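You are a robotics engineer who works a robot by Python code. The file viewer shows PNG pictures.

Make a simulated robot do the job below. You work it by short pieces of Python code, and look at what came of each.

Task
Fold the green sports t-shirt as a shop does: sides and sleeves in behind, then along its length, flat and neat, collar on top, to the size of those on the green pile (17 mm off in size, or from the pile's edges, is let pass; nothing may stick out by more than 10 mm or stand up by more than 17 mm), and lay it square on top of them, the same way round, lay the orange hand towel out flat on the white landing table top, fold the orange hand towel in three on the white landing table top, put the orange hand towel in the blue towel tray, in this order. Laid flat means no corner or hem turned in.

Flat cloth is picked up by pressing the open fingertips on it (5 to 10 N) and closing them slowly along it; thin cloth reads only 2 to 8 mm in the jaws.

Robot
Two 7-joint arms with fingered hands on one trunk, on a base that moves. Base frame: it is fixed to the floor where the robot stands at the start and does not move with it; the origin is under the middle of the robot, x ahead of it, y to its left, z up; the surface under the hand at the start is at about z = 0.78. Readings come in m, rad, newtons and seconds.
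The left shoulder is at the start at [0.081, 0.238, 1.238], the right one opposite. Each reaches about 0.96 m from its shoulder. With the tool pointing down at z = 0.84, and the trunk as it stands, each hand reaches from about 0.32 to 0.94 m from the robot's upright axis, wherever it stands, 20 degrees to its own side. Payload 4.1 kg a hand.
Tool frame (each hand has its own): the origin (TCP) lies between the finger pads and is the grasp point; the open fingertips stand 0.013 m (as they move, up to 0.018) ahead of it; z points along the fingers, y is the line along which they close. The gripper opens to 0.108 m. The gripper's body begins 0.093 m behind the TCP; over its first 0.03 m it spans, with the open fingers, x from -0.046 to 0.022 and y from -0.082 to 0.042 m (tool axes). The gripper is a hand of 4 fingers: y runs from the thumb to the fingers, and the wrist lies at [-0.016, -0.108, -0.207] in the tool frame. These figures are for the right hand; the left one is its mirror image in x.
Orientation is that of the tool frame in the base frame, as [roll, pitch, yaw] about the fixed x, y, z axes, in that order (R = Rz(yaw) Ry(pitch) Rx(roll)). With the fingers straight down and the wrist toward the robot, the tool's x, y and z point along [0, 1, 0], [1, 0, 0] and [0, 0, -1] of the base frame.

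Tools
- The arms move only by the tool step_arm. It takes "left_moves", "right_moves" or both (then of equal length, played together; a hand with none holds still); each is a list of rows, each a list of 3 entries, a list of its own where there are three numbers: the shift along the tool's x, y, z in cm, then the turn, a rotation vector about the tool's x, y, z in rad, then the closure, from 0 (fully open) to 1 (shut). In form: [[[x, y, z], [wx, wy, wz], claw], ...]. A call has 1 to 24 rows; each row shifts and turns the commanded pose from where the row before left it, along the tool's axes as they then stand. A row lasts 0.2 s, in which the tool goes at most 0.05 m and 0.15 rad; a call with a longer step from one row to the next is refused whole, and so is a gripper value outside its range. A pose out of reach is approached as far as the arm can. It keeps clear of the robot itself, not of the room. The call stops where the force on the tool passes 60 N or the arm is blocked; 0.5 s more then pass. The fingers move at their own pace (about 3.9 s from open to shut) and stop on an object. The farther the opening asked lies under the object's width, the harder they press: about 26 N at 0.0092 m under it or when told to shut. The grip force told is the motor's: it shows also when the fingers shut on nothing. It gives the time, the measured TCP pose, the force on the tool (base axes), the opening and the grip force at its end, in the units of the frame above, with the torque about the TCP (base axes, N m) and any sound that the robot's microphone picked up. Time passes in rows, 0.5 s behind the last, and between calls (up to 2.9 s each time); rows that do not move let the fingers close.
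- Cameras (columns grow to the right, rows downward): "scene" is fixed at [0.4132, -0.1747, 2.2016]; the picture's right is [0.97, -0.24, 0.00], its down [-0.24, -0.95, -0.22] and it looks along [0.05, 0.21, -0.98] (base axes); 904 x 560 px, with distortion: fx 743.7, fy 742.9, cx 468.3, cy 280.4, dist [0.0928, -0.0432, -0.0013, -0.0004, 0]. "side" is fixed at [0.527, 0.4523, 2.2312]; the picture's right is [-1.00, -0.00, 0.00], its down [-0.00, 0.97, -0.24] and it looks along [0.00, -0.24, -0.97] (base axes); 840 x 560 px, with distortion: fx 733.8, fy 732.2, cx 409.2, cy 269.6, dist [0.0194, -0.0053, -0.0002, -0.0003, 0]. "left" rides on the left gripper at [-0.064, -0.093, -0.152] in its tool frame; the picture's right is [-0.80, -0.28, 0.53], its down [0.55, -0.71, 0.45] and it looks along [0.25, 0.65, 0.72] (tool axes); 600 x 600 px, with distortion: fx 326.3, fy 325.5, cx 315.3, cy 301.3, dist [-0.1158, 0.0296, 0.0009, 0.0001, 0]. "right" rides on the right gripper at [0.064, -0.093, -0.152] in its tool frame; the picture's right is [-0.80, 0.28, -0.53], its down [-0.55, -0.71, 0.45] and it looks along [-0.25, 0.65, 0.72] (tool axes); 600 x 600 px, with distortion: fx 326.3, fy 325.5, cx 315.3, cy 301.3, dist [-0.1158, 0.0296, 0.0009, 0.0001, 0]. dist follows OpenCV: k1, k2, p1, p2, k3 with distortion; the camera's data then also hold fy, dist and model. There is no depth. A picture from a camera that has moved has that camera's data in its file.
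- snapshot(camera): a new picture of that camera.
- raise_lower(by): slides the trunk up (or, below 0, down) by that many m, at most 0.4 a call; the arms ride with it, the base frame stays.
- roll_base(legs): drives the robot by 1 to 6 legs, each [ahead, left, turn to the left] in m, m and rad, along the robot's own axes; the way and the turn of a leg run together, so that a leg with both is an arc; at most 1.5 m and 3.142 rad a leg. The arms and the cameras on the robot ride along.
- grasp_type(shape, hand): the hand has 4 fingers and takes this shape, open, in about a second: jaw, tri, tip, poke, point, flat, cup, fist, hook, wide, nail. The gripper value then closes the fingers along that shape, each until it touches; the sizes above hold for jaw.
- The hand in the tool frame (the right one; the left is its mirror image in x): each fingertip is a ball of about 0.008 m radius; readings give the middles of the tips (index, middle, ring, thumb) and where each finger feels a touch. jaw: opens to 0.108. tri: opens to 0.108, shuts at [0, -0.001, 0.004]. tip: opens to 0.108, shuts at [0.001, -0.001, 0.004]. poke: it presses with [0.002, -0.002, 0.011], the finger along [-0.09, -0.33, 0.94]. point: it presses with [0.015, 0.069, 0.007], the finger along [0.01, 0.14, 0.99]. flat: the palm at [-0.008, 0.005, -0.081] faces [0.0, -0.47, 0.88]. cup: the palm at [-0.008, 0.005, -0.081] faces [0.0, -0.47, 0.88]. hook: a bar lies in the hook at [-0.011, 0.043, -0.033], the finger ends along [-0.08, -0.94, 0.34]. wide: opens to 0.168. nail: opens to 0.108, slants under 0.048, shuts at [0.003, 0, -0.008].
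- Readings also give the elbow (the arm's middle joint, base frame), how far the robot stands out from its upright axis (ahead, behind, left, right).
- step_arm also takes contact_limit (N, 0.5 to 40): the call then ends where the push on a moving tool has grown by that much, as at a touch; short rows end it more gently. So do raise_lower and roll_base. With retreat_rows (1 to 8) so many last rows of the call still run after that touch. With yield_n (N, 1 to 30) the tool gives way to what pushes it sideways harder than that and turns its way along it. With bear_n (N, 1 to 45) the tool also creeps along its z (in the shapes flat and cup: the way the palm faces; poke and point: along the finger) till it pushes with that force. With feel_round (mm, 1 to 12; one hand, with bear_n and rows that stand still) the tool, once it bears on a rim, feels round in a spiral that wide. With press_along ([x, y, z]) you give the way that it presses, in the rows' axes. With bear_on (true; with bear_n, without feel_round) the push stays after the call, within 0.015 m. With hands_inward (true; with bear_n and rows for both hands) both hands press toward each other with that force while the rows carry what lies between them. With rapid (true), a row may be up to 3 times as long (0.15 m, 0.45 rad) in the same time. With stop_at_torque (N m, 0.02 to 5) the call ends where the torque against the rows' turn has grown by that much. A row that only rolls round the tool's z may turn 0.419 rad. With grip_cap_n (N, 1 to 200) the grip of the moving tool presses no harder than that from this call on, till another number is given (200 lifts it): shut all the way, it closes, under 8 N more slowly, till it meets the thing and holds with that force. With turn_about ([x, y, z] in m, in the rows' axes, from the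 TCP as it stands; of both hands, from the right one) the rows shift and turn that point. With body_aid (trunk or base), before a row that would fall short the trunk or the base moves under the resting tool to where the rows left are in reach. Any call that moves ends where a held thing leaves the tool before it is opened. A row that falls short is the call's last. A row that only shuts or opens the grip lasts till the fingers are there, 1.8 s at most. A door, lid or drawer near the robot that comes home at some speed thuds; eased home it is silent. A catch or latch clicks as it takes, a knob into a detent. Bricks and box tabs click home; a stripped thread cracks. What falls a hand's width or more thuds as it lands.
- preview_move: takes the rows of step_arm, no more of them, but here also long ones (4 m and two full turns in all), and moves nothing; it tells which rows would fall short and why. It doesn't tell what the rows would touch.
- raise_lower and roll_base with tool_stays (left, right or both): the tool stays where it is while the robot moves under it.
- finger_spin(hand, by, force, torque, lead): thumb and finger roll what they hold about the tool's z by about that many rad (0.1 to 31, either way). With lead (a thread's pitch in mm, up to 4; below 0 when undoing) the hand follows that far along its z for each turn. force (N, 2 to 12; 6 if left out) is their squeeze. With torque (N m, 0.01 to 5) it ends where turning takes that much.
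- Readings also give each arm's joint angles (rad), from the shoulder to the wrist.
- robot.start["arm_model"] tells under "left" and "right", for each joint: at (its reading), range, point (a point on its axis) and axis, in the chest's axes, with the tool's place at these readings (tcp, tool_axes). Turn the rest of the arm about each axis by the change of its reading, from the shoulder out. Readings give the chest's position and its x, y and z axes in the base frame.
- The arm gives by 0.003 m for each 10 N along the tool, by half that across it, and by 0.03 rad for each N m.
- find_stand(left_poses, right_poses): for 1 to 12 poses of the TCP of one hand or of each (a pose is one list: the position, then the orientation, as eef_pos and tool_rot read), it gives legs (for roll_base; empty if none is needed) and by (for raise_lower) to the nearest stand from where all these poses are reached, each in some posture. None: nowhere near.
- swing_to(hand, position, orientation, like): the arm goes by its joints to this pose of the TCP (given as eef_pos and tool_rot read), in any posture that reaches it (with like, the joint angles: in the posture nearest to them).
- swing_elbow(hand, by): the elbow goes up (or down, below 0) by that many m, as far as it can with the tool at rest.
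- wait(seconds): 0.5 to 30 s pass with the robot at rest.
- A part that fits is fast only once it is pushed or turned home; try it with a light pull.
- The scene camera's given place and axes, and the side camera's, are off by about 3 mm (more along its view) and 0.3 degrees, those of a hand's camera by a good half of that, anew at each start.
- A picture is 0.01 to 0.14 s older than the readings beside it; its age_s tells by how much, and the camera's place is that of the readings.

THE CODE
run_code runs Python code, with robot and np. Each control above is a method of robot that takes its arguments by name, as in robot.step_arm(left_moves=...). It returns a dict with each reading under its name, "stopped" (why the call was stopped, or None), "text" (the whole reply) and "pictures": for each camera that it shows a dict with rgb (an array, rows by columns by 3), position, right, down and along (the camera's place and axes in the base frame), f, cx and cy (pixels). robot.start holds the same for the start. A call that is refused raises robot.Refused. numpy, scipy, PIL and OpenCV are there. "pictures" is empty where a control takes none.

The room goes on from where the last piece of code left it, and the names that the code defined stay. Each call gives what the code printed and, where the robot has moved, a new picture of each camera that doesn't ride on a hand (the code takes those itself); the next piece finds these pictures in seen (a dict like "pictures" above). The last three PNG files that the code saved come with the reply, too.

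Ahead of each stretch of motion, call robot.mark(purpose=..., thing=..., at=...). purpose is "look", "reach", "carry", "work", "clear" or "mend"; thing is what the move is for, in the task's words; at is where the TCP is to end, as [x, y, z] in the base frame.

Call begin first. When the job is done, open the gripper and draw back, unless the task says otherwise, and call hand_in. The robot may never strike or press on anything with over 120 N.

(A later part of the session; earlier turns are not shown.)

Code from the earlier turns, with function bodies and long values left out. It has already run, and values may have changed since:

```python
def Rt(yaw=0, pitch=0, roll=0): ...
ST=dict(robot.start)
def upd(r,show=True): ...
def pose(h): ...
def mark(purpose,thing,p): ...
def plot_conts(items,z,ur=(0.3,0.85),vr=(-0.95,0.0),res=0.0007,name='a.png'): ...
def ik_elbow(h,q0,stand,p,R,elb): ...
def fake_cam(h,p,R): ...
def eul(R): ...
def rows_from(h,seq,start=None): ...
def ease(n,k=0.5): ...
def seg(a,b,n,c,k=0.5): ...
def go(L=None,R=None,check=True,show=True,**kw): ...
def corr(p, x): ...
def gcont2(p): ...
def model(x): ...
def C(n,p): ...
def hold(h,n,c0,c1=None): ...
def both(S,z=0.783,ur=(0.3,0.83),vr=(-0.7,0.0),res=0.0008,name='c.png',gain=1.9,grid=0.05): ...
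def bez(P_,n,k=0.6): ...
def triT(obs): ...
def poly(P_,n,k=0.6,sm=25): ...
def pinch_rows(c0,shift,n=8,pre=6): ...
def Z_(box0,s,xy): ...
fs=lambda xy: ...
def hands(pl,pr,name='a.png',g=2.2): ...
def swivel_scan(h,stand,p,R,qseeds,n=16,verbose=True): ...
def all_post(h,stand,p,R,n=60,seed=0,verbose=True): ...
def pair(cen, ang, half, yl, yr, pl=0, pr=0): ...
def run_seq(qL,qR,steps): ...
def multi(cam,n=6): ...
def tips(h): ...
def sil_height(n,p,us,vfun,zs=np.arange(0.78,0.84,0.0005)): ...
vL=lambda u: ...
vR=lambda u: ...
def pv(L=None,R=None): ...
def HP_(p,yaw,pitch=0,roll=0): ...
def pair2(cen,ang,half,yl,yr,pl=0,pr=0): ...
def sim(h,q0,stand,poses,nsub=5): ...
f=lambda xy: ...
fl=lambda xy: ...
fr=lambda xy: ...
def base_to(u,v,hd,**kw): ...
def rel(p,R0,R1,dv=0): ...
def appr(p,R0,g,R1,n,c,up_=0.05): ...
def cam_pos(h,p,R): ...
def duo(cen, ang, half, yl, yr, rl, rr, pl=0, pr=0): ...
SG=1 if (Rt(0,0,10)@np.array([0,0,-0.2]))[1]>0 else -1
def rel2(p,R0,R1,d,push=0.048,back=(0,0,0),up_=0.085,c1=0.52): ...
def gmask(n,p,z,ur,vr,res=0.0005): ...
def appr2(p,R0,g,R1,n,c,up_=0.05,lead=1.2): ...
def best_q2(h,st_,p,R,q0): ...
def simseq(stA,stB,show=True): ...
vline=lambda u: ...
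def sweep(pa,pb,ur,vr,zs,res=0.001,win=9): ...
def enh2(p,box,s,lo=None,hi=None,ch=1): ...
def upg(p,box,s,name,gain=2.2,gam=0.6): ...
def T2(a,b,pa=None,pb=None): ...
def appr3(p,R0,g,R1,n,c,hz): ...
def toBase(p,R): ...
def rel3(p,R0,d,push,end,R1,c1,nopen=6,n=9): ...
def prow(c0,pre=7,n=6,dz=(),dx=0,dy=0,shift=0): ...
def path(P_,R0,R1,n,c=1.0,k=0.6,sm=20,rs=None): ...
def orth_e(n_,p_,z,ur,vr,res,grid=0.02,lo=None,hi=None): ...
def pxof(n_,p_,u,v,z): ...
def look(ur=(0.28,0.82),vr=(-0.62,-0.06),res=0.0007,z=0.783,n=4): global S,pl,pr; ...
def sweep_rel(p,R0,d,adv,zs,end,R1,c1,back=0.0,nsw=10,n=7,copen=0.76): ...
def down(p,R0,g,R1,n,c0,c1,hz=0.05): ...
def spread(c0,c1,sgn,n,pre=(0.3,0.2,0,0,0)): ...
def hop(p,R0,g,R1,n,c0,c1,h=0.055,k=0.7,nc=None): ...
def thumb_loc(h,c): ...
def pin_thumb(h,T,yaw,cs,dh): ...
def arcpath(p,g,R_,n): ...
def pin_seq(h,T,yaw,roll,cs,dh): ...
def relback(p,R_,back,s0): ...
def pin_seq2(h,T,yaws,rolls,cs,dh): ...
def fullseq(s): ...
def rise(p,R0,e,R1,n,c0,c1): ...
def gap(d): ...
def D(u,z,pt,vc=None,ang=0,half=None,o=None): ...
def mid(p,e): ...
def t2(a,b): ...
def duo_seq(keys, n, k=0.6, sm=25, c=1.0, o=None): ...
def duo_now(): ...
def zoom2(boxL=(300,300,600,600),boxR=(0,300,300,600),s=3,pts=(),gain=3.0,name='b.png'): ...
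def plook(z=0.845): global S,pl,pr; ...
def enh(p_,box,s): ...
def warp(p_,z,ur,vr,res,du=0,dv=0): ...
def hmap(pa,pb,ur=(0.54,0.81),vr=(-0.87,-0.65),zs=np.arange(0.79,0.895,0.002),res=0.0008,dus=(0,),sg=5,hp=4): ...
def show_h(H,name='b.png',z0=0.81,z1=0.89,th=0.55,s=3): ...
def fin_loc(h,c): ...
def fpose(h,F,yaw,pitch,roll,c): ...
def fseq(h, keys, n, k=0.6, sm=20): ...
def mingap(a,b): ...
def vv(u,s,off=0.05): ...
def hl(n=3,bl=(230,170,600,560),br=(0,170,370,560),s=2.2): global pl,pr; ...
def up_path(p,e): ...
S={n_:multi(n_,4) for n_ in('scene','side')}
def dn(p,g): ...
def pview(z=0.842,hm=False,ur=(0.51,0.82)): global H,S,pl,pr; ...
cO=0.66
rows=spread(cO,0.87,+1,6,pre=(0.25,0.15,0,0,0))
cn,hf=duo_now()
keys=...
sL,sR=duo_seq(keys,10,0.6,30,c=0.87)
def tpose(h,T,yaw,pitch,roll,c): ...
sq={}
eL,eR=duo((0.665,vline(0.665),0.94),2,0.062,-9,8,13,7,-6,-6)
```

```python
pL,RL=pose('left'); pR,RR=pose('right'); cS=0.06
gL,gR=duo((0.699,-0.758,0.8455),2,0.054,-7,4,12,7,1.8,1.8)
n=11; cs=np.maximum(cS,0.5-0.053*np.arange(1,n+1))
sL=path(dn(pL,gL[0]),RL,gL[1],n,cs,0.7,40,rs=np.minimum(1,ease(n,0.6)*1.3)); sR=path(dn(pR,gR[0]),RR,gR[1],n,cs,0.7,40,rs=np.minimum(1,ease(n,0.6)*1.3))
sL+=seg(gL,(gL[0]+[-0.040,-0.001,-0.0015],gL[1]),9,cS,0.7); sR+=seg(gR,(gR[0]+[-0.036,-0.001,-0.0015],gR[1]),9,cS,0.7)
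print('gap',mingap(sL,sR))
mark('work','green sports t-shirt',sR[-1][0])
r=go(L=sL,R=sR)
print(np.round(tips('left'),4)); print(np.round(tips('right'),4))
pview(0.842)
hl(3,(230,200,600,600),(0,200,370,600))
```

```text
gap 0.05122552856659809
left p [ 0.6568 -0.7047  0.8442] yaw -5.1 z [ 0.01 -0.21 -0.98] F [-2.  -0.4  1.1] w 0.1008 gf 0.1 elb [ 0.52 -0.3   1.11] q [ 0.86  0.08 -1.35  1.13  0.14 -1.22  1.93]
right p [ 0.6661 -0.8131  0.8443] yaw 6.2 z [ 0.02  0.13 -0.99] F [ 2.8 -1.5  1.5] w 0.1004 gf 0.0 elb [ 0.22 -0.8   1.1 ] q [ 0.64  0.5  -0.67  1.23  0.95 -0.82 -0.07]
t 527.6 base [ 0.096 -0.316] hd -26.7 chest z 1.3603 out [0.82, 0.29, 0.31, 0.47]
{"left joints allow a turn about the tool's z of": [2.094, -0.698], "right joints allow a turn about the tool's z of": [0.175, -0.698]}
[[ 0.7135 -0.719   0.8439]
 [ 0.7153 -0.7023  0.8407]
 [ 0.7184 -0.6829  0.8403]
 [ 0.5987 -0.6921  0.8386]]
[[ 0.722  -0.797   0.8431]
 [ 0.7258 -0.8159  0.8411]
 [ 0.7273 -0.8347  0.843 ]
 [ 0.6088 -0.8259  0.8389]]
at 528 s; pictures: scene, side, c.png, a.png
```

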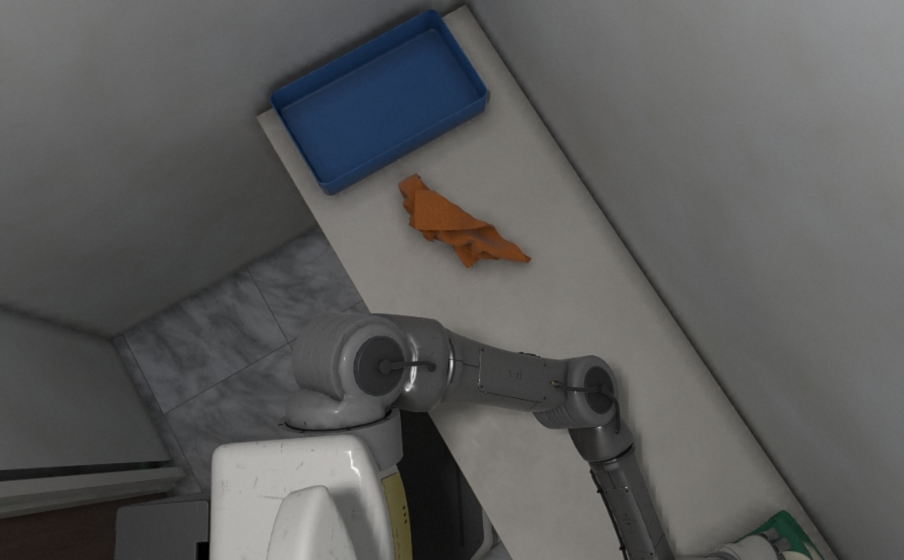

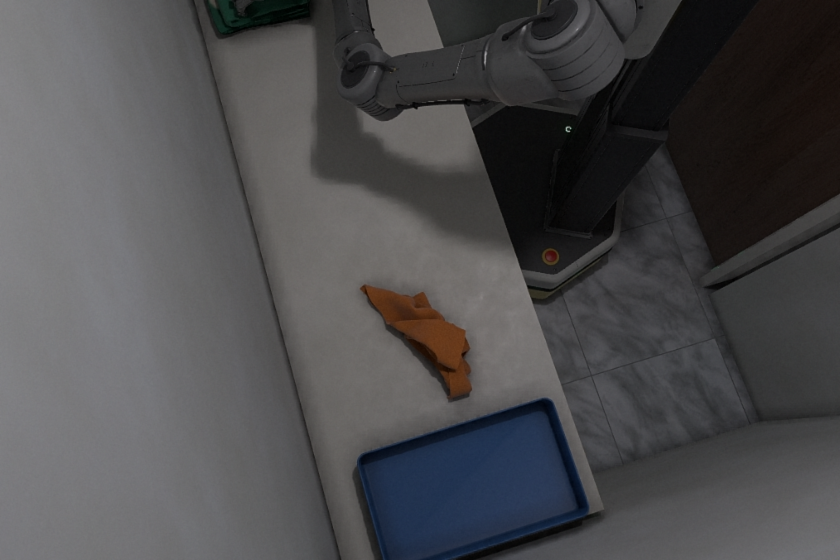

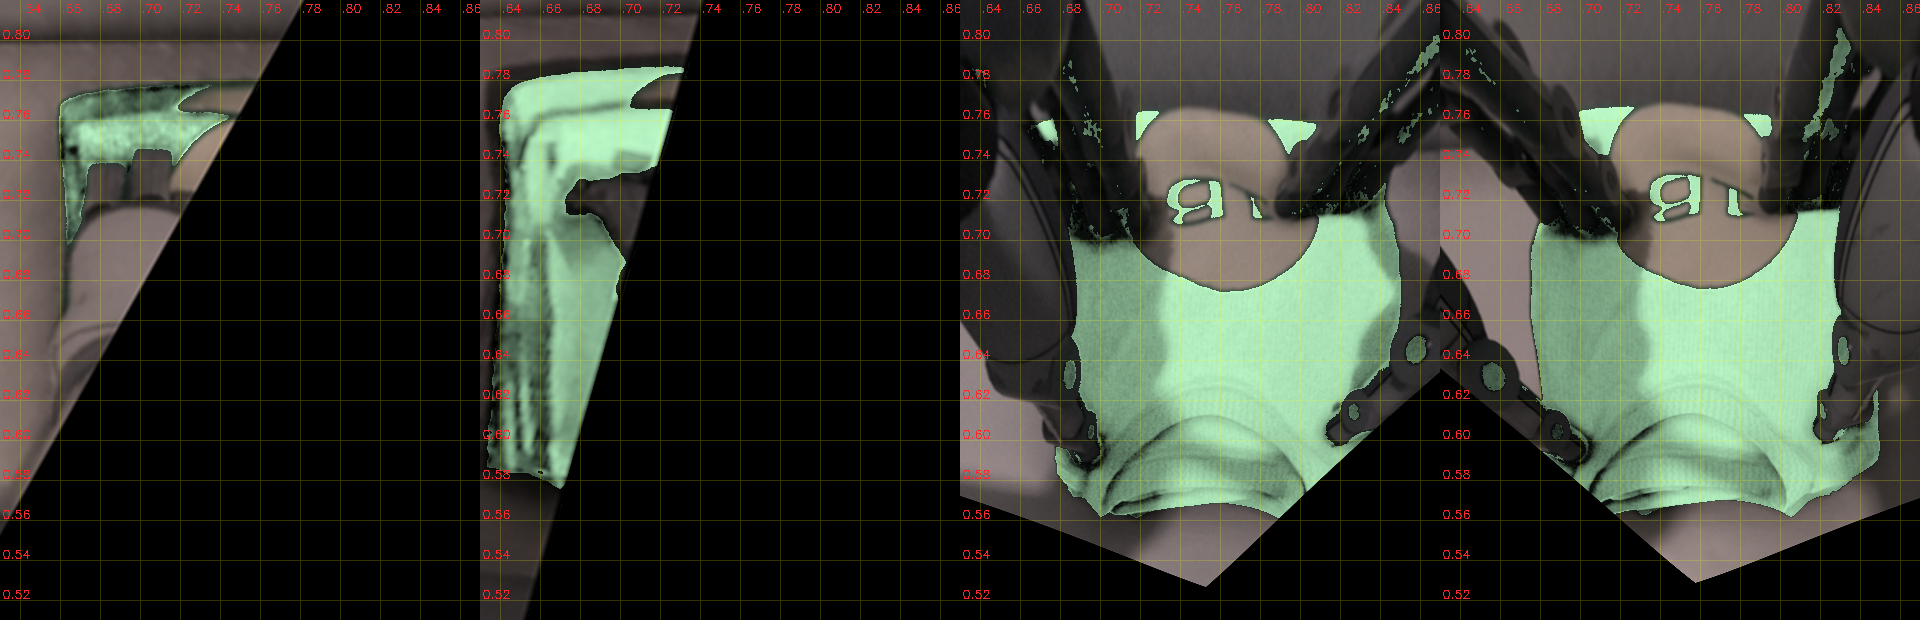

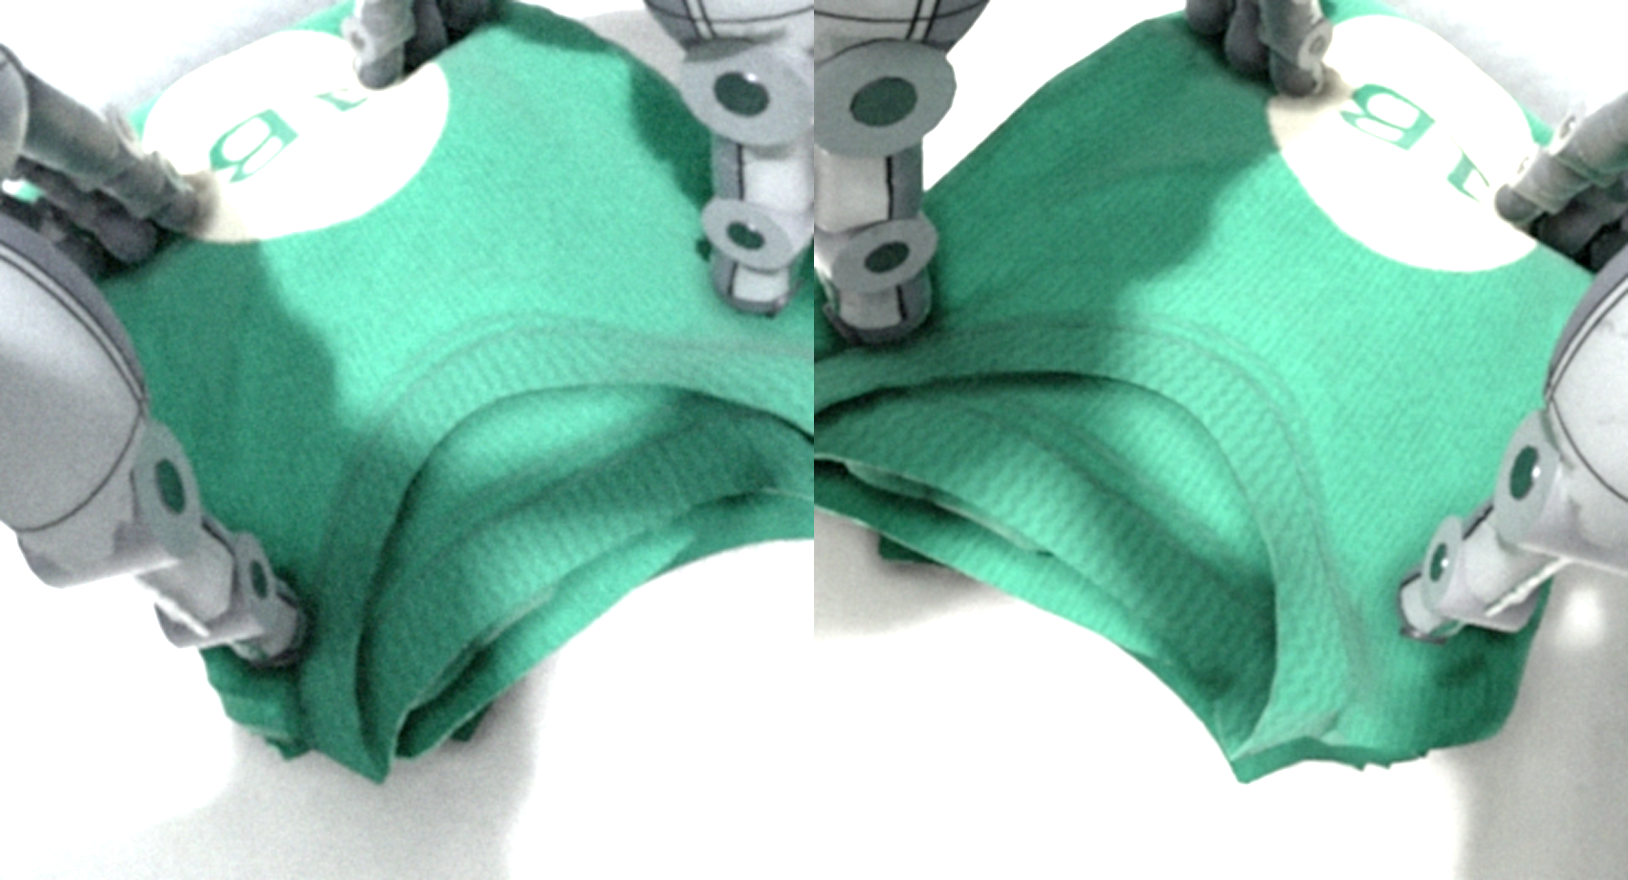

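```python
pL,RL=pose('left'); pR,RR=pose('right')
sL=seg((pL,RL),(pL+[-0.021,0,-0.0025],RL),6,cS,0.7); sR=seg((pR,RR),(pR+[-0.021,-0.0005,-0.002],RR),6,cS,0.7)
eL,eR=duo((0.675,vline(0.675),0.895),2,0.056,-7,4,13,6,-4,-4)
cs=np.r_[cS,cS,np.minimum(0.6,cS+0.053*np.arange(1,11))]
for s_,e in ((sL,eL),(sR,eR)):
    p,R_,c=s_[-1]; s_+=path([p,p+[0,0,0.04],e[0]],R_,e[1],12,cs,0.7,40)
mark('work','green sports t-shirt',sR[5][0])
r=go(L=sL,R=sR)
pview(0.842)
hl(3,(230,200,600,600),(0,200,370,600))
```

```text
left p [ 0.6737 -0.7015  0.895 ] yaw -5.2 z [-0.09 -0.22 -0.97] F [-3.1 -0.7 -0.1] w 0.0451 gf 0.0 elb [ 0.54 -0.29  1.13] q [ 0.91  0.15 -1.23  1.26  0.29 -1.29  1.82]
right p [ 0.677  -0.8132  0.8953] yaw 6.1 z [-0.08  0.1  -0.99] F [ 0.6 -0.2 -1.4] w 0.0434 gf 0.1 elb [ 0.24 -0.81  1.13] q [ 0.73  0.52 -0.68  1.28  0.93 -1.    0.03]
t 531.9 base [ 0.096 -0.316] hd -26.7 chest z 1.3607 out [0.82, 0.29, 0.31, 0.46]
{"left joints allow a turn about the tool's z of": [2.094, -0.698], "right joints allow a turn about the tool's z of": [0.175, -0.698]}
at 532 s; pictures: scene, side, c.png, a.png
```

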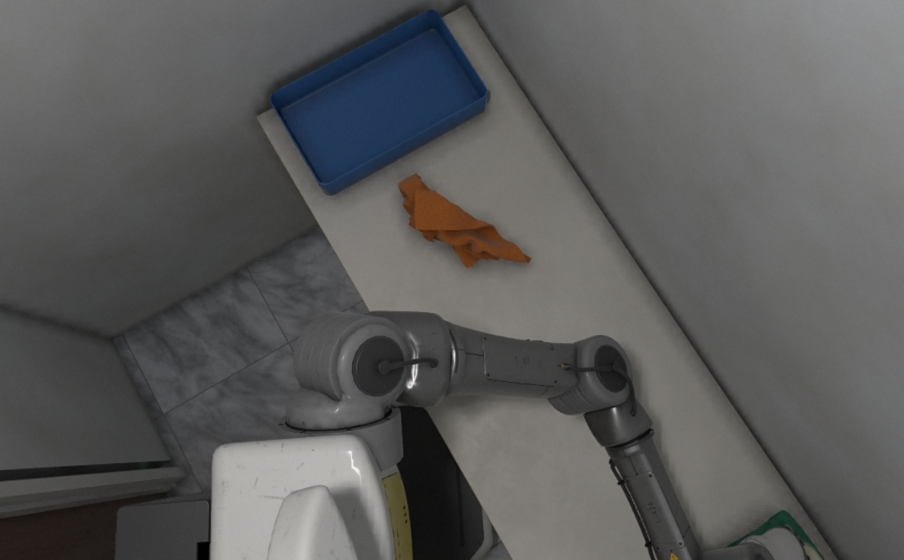

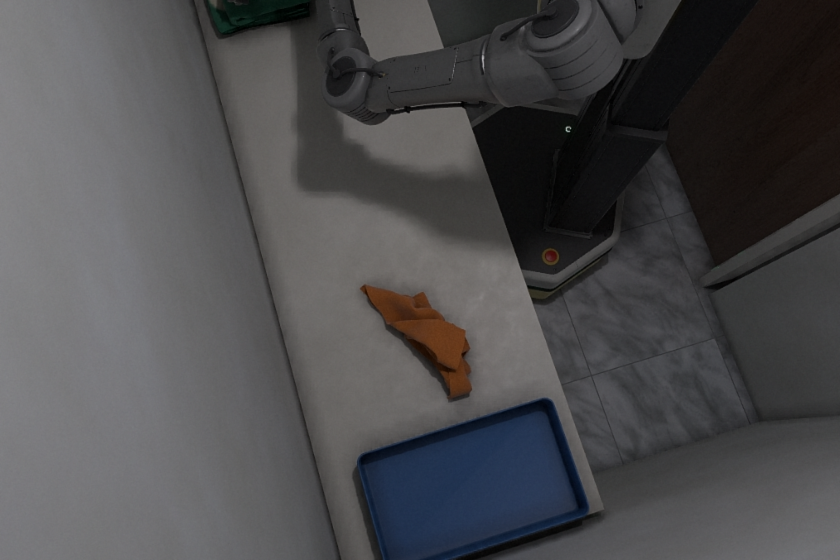

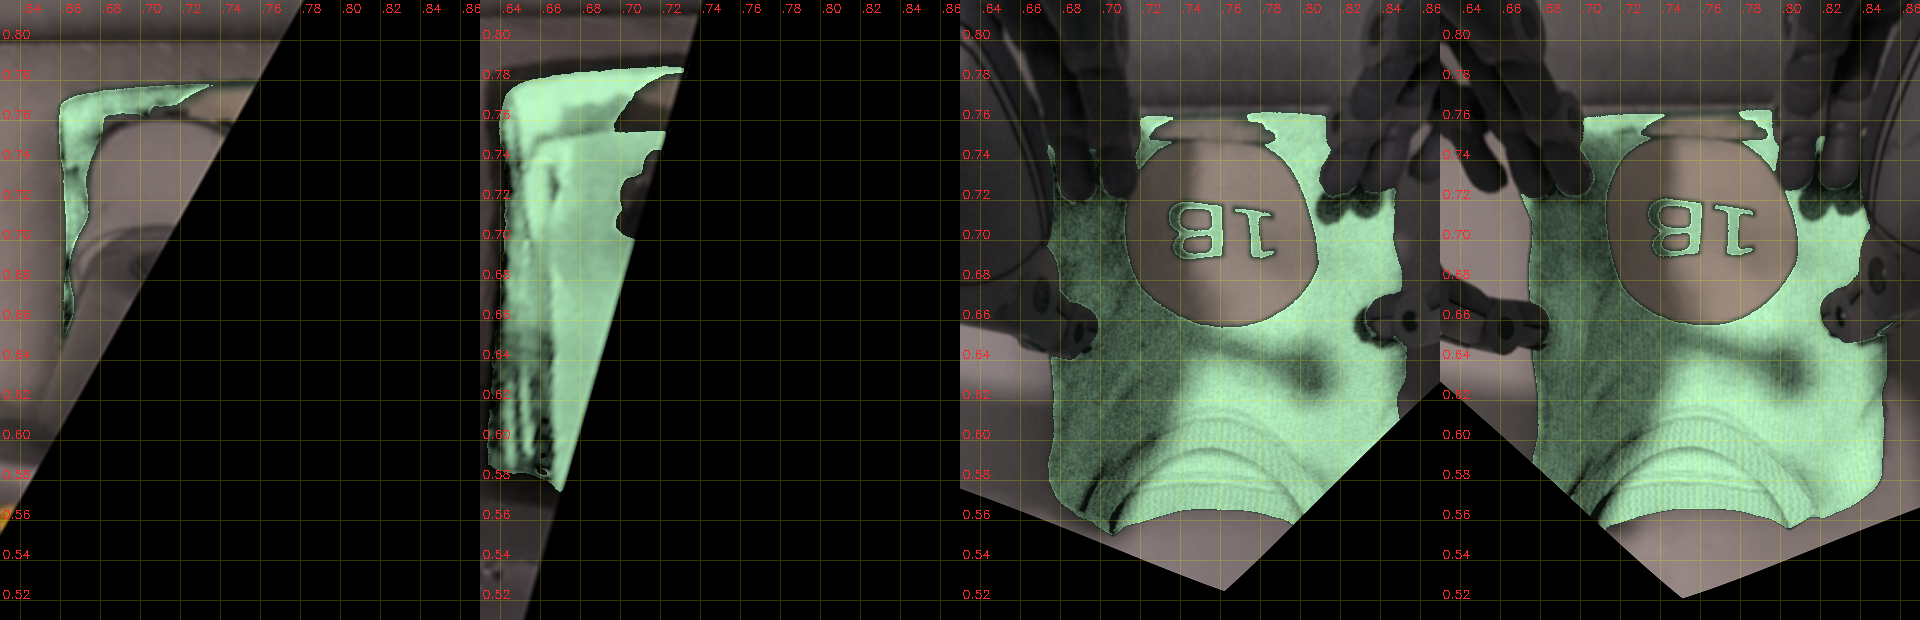

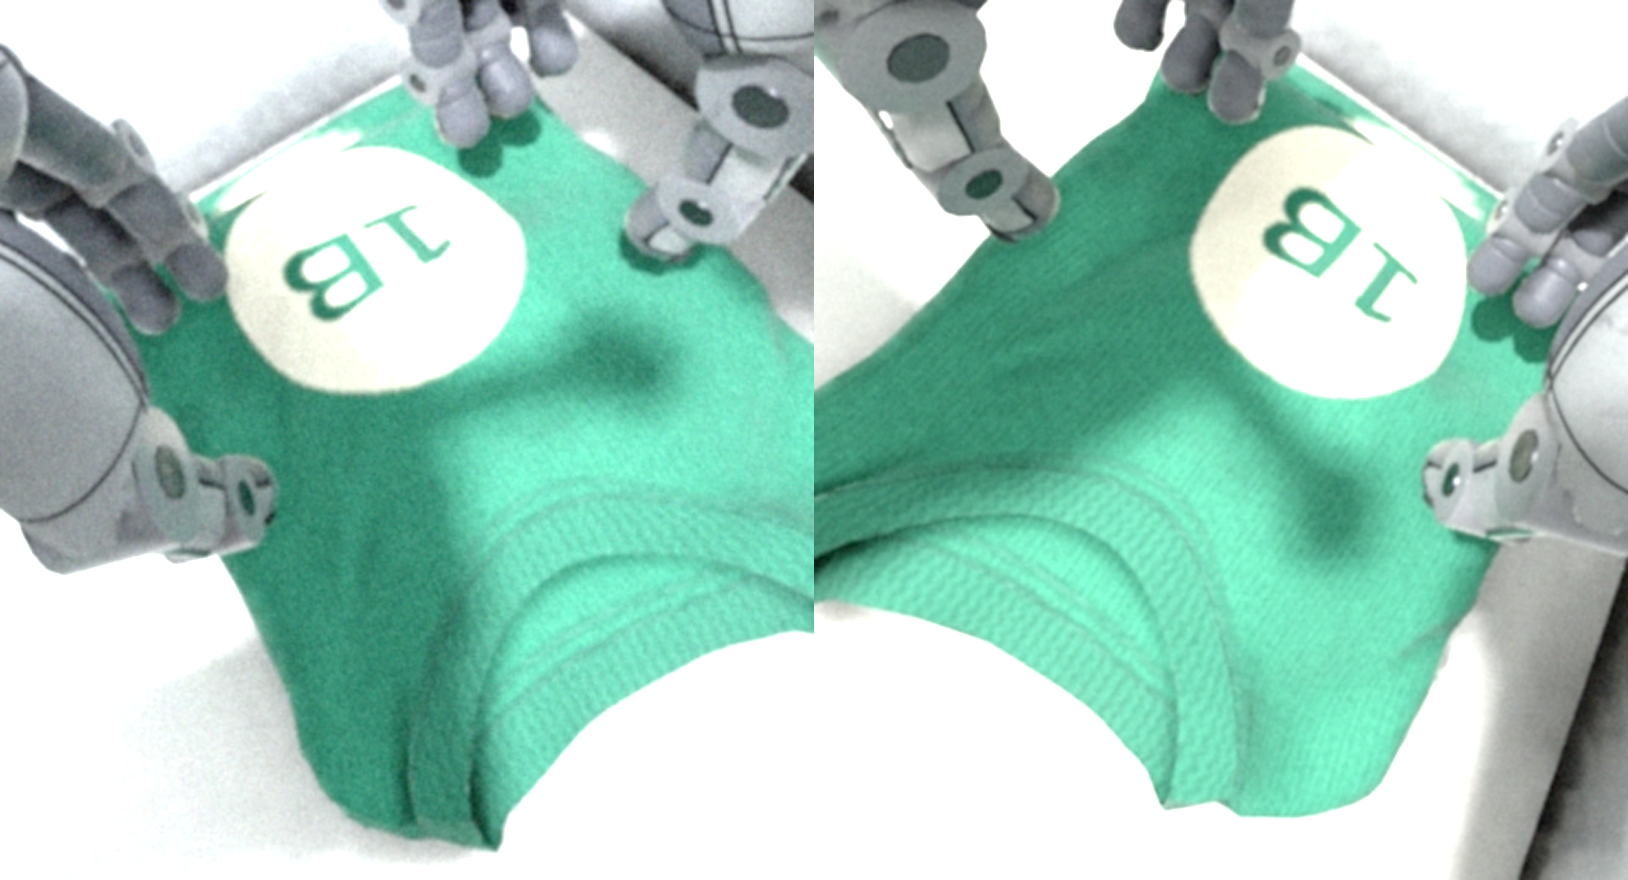

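```python
pL,RL=pose('left'); pR,RR=pose('right')
gL,gR=duo((0.674,-0.759,0.8425),2,0.054,-7,4,12,7,2.2,2.2)
n=11; cs=np.maximum(cS,0.58-0.054*np.arange(1,n+1))
sL=path([pL,gL[0]+[0,0,0.03],gL[0]],RL,gL[1],n,cs,0.2,30,rs=np.minimum(1,ease(n,0.6)*1.3)); sR=path([pR,gR[0]+[0,0,0.03],gR[0]],RR,gR[1],n,cs,0.2,30,rs=np.minimum(1,ease(n,0.6)*1.3))
# keep the tips above the cloth until the hand is open
for s_,g in ((sL,gL),(sR,gR)):
    for i in range(n): s_[i][0][2]=g[0][2]+(0.895-g[0][2])*(1-((i+1)/n)**2.2)
sL+=seg(gL,(gL[0]+[-0.036,-0.001,-0.0015],gL[1]),9,cS,0.7); sR+=seg(gR,(gR[0]+[-0.034,-0.001,-0.001],gR[1]),9,cS,0.7)
for s_ in (sL,sR):
    p,R_,c=s_[-1]; s_+=[(p+[0,0,dz],R_,cS) for dz in (0.004,0.013,0.025)]
mark('work','green sports t-shirt',sR[-4][0])
r=go(L=sL,R=sR)
pview(0.842,ur=(0.49,0.80))
hl(3,(230,200,600,600),(0,200,370,600))
```

```text
left p [ 0.6359 -0.7059  0.8659] yaw -4.8 z [ 0.02 -0.21 -0.98] F [-3. -0. -1.] w 0.1008 gf 0.0 elb [ 0.52 -0.3   1.11] q [ 0.85  0.09 -1.33  1.23  0.12 -1.32  1.94]
right p [ 0.6415 -0.814   0.8661] yaw 5.8 z [ 0.03  0.12 -0.99] F [ 0.9  0.  -1.3] w 0.1011 gf 0.1 elb [ 0.19 -0.81  1.1 ] q [ 0.57  0.56 -0.64  1.4   0.89 -0.88  0.  ]
t 537.0 base [ 0.096 -0.316] hd -26.7 chest z 1.3609 out [0.79, 0.29, 0.3, 0.49]
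{"left joints allow a turn about the tool's z of": [2.443, -0.698], "right joints allow a turn about the tool's z of": [0.175, -1.047]}
at 537 s; pictures: scene, side, c.png, a.png
```

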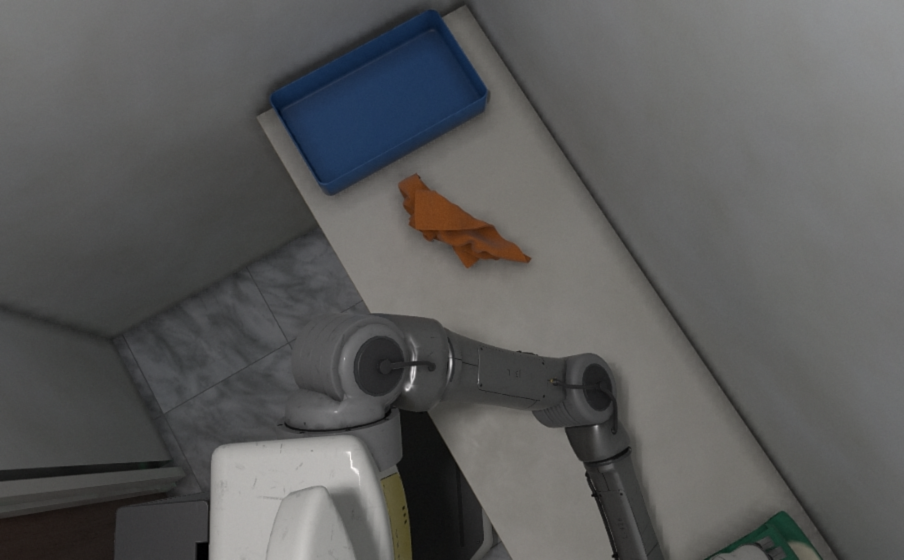

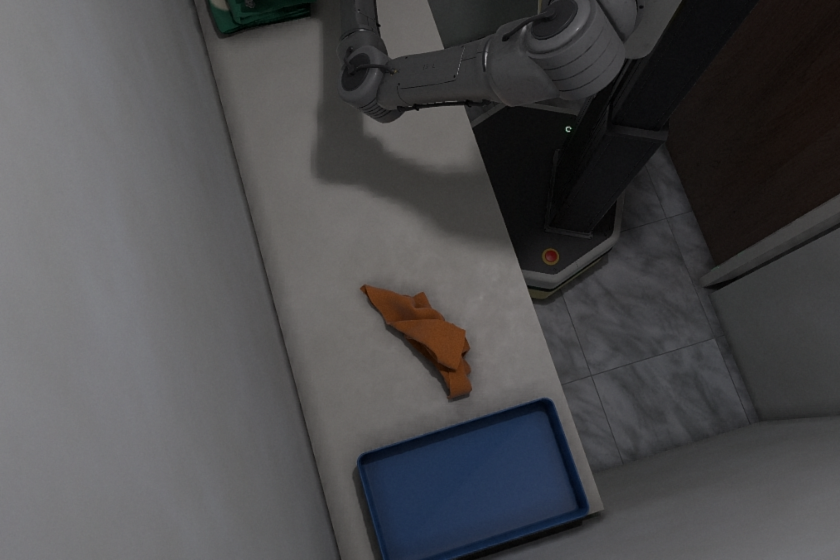

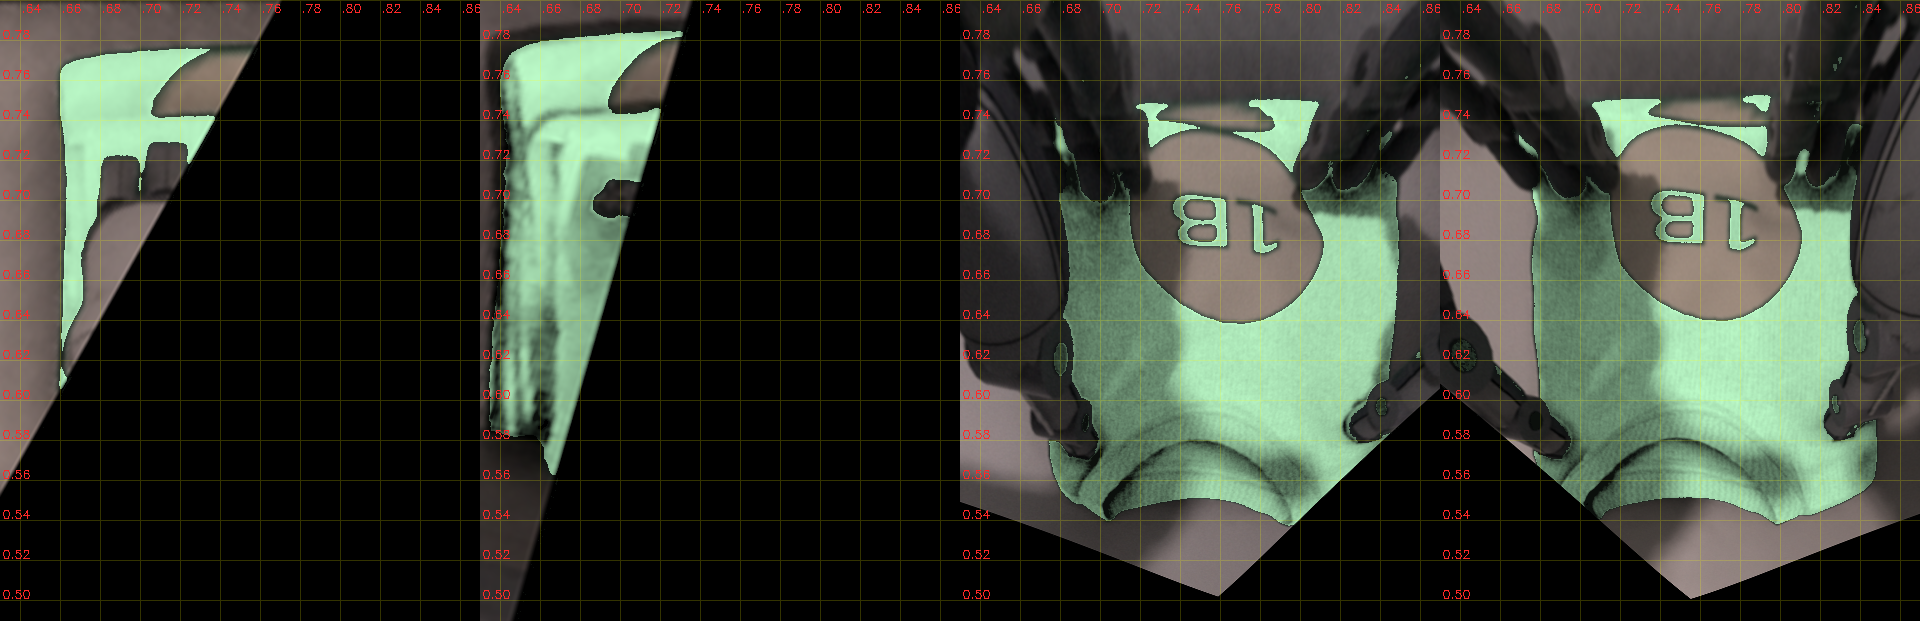

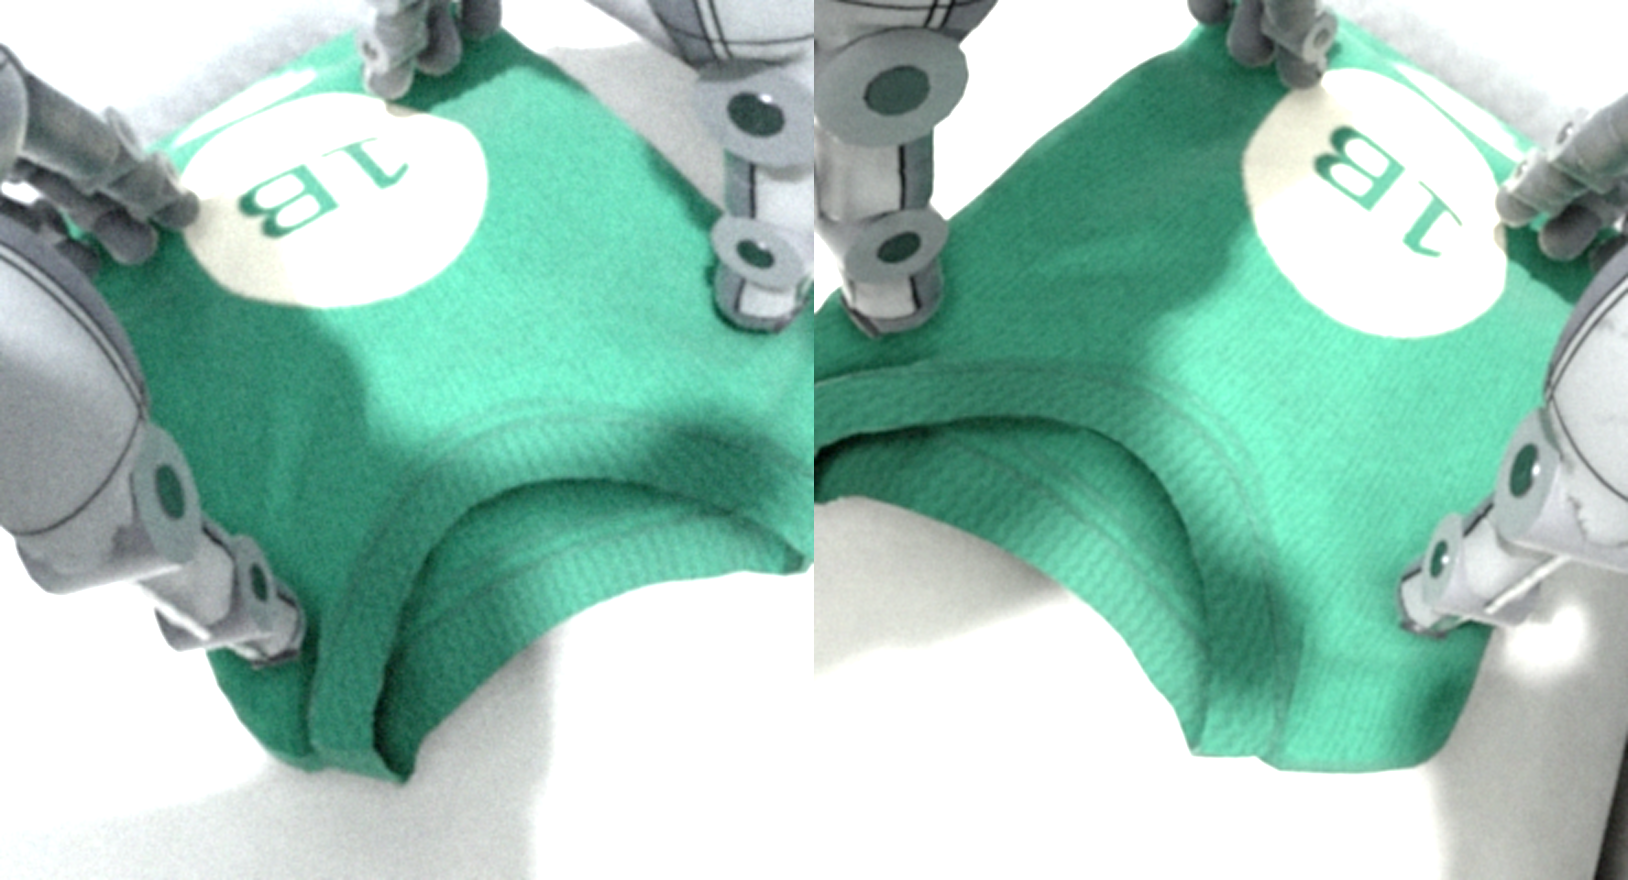

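```python
cn,hf=duo_now(); print(cn)
keys=[(*cn,2,0.054),(0.665,-0.759,0.882,1,0,0.054),(0.715,-0.758,0.884,-1.5,-4,0.054),(0.7255,-0.758,0.868,-2,-4.5,0.054),(0.7255,-0.758,0.8425,-2,-4.5,0.054)]
n=15; sL,sR=duo_seq(keys,n,0.7,30)
cs=np.minimum(cO,cS+0.055*np.arange(1,n+1))
sL=[(p,R_,c) for (p,R_,_),c in zip(sL,cs)]; sR=[(p,R_,c) for (p,R_,_),c in zip(sR,cs)]
print([ (round(p[0],3),round(p[2],3),round(c,2)) for p,R_,c in sL])
mark('reach','green sports t-shirt',sR[-1][0])
r=go(L=sL,R=sR,show=False)
print(np.round(tips('left'),4)); print(np.round(tips('right'),4))
hl(2,(230,200,600,600),(0,200,370,600))
S={n_:multi(n_,3) for n_ in('scene','side')}; a=upg(S['side'],(180,0,340,60),10,'d.png',gain=2.8,gam=0.6)
```

```text
[ 0.63871237 -0.75994526  0.866       2.93987362]
[(np.float64(0.639), np.float64(0.868), np.float64(0.12)), (np.float64(0.644), np.float64(0.87), np.float64(0.17)), (np.float64(0.65), np.float64(0.874), np.float64(0.22)), (np.float64(0.658), np.float64(0.878), np.float64(0.28)), (np.float64(0.668), np.float64(0.882), np.float64(0.34)), (np.float64(0.679), np.float64(0.883), np.float64(0.39)), (np.float64(0.69), np.float64(0.883), np.float64(0.44)), (np.float64(0.702), np.float64(0.883), np.float64(0.5)), (np.float64(0.714), np.float64(0.882), np.float64(0.55)), (np.float64(0.722), np.float64(0.875), np.float64(0.61)), (np.float64(0.726), np.float64(0.866), np.float64(0.66)), (np.float64(0.727), np.float64(0.858), np.float64(0.66)), (np.float64(0.727), np.float64(0.851), np.float64(0.66)), (np.float64(0.727), np.float64(0.846), np.float64(0.66)), (np.float64(0.727), np.float64(0.842), np.float64(0.66))]
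[[ 0.7516 -0.718   0.8381]
 [ 0.7534 -0.7001  0.8347]
 [ 0.7574 -0.6814  0.8344]
 [ 0.7016 -0.6991  0.8414]]
[[ 0.7489 -0.8016  0.8363]
 [ 0.7503 -0.8204  0.8359]
 [ 0.7521 -0.8373  0.8382]
 [ 0.6974 -0.8153  0.8413]]
at 541 s; pictures: scene, side, a.png, d.png
```

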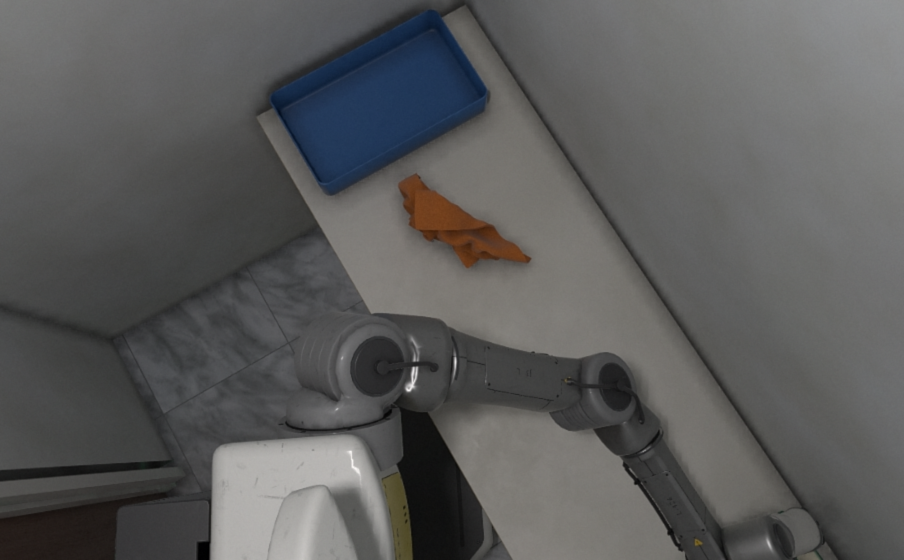

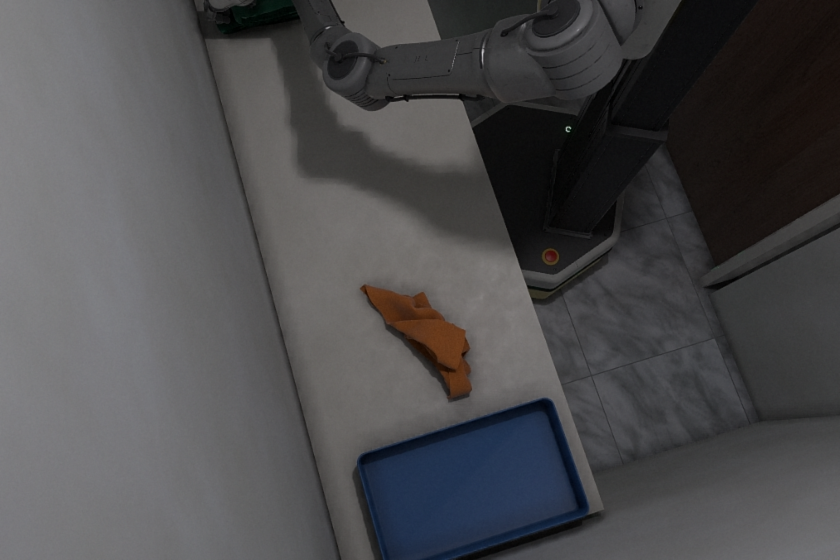

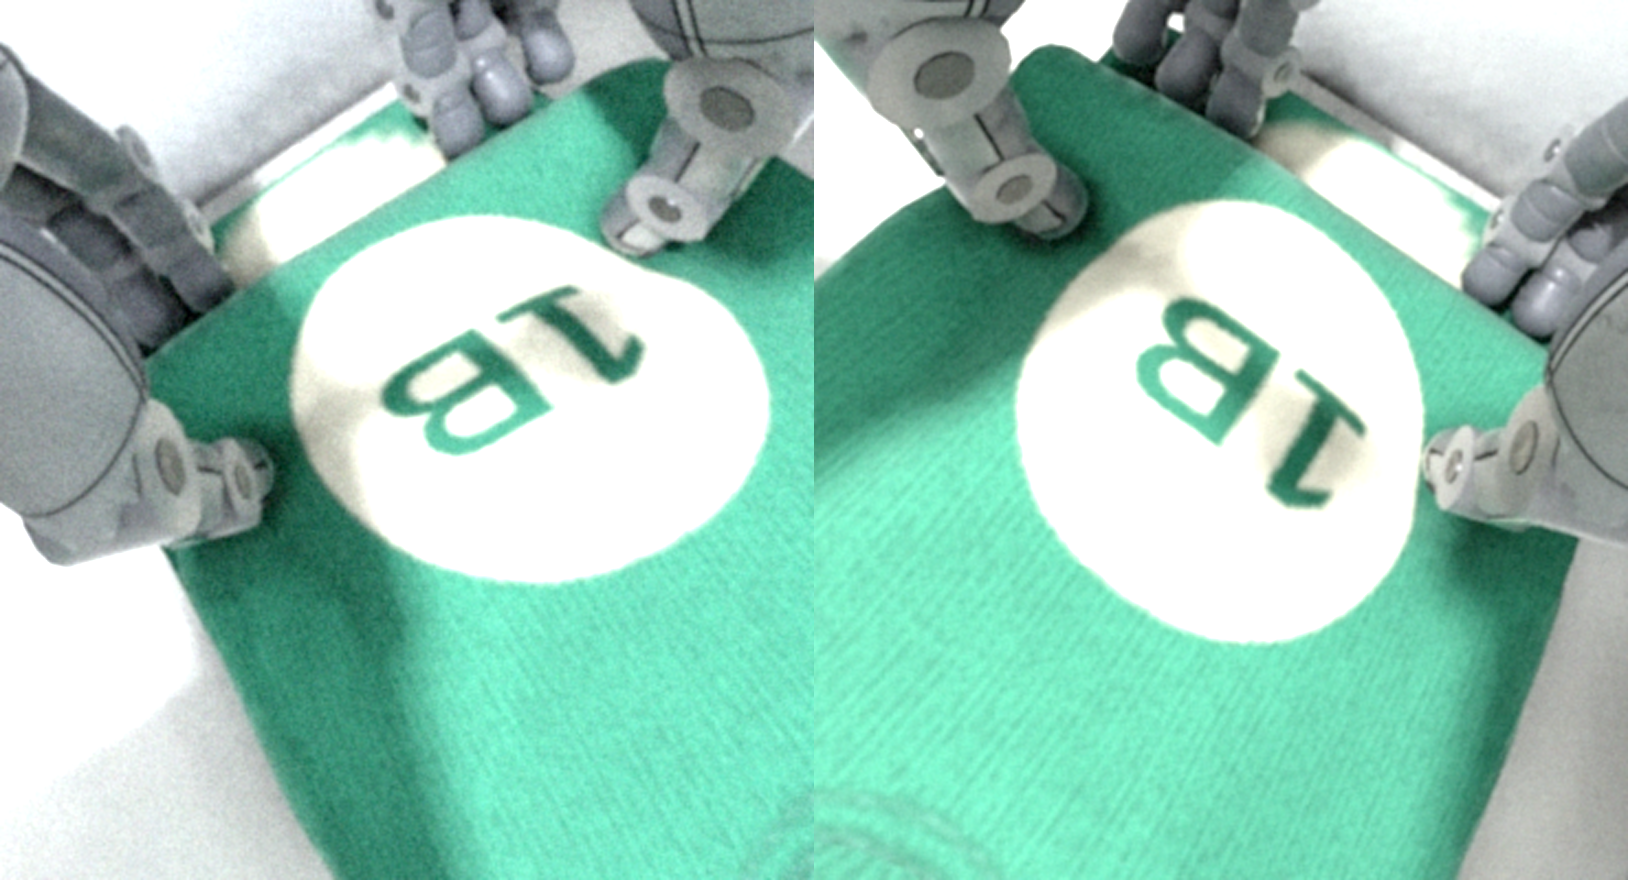

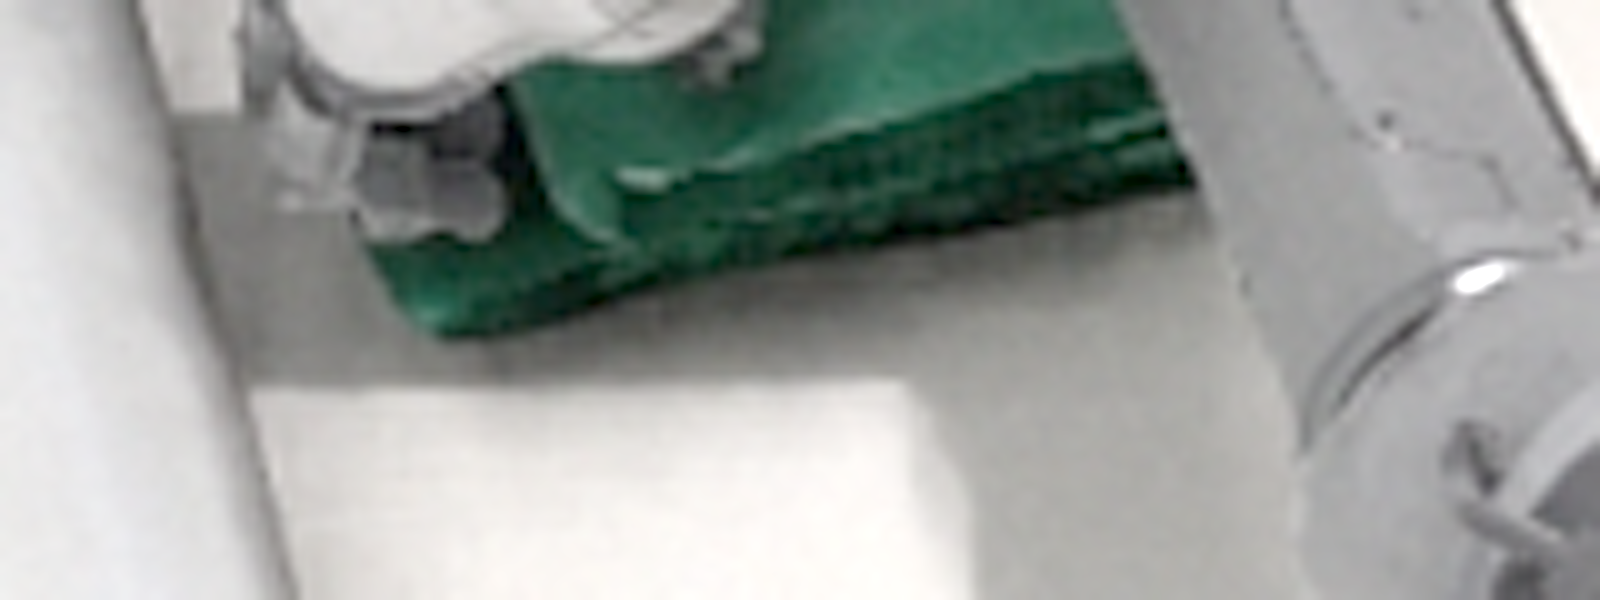

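```python
mark('work','green sports t-shirt',(0.705,-0.812,0.84))
rows=[[[0,0,z],[0,0,0],cO] for z in (0.2,0.1,0,0)]+[[[0,-2.0/6,0],[0,0,0],cO+(0.89-cO)*(i+1)/6] for i in range(6)]+[[[0,0,0],[0,0,0],0.89]]
r=upd(robot.step_arm(left_moves=rows,right_moves=rows,bear_n=3.5))
print(np.round(tips('left'),4)); print(np.round(tips('right'),4))
assert min(ST['left_gripper_width'],ST['right_gripper_width'])>0.005
cn,hf=duo_now(); print(cn)
keys=[(*cn,-4.5,0.054),(0.711,-0.7575,0.852,-1,1,0.054),(0.745,-0.755,0.855,1.5,14,0.054),(0.768,-0.7535,0.852,3,24,0.054)]
sL,sR=duo_seq(keys,15,0.6,30,c=0.89)
mark('carry','green sports t-shirt',sR[-1][0])
r=go(L=sL,R=sR)
print(np.round(tips('left'),4)); print(np.round(tips('right'),4))
pview(0.842)
a=upg(S['side'],(180,0,340,60),10,'d.png',gain=2.8,gam=0.6)
hl(3,(230,200,600,600),(0,200,370,600))
```

```text
left p [ 0.7083 -0.7027  0.8385] yaw -9.1 z [-0.1  -0.21 -0.97] F [-0.3 -0.4  5.1] w 0.0136 gf 10.8 elb [ 0.53 -0.31  1.13] q [ 0.91  0.1  -1.26  0.98  0.31 -1.03  1.72]
right p [ 0.7039 -0.8118  0.8397] yaw 2.4 z [-0.08  0.1  -0.99] F [2.4 0.2 2.6] w 0.014 gf 14.5 elb [ 0.28 -0.77  1.13] q [ 0.78  0.39 -0.7   0.98  0.91 -0.88 -0.02]
t 543.2 base [ 0.096 -0.316] hd -26.7 chest z 1.3601 out [0.83, 0.29, 0.31, 0.41]
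{"left joints allow a turn about the tool's z of": [1.571, -0.524], "right joints allow a turn about the tool's z of": [0.175, -0.349]}
[[ 0.7204 -0.7135  0.8355]
 [ 0.7221 -0.6966  0.8312]
 [ 0.7232 -0.677   0.8304]
 [ 0.7019 -0.7036  0.8393]]
[[ 0.7156 -0.8032  0.8355]
 [ 0.7185 -0.8214  0.8347]
 [ 0.7172 -0.8383  0.835 ]
 [ 0.6978 -0.8109  0.8405]]
[ 0.70608135 -0.75728074  0.8391     -2.2837705 ]
left p [ 0.7646 -0.6999  0.8503] yaw -4.0 z [ 0.37 -0.25 -0.89] F [-3.2  0.4  1.1] w 0.0088 gf 0.0 elb [ 0.51 -0.32  1.11] q [ 0.88  0.04 -1.41  0.75 -0.26 -1.02  2.14]
right p [ 0.7703 -0.808   0.8505] yaw 6.4 z [ 0.39  0.15 -0.91] F [-0.6 -1.4 -1.5] w 0.0077 gf 0.8 elb [ 0.29 -0.76  1.12] q [ 0.76  0.34 -0.57  0.85  1.38 -0.45 -0.69]
t 547.7 base [ 0.096 -0.316] hd -26.7 chest z 1.36 out [0.87, 0.29, 0.31, 0.4]
{"left joints allow a turn about the tool's z of": [1.92, -0.524], "right joints allow a turn about the tool's z of": [0.0, 0.0]}
[[ 0.7757 -0.7107  0.853 ]
 [ 0.7784 -0.6927  0.8491]
 [ 0.7752 -0.674   0.8472]
 [ 0.755  -0.7003  0.8428]]
[[ 0.7796 -0.7974  0.8503]
 [ 0.7842 -0.8157  0.8502]
 [ 0.7813 -0.8337  0.8489]
 [ 0.7599 -0.809   0.8427]]
at 548 s; pictures: scene, side, c.png, d.png, a.png
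```

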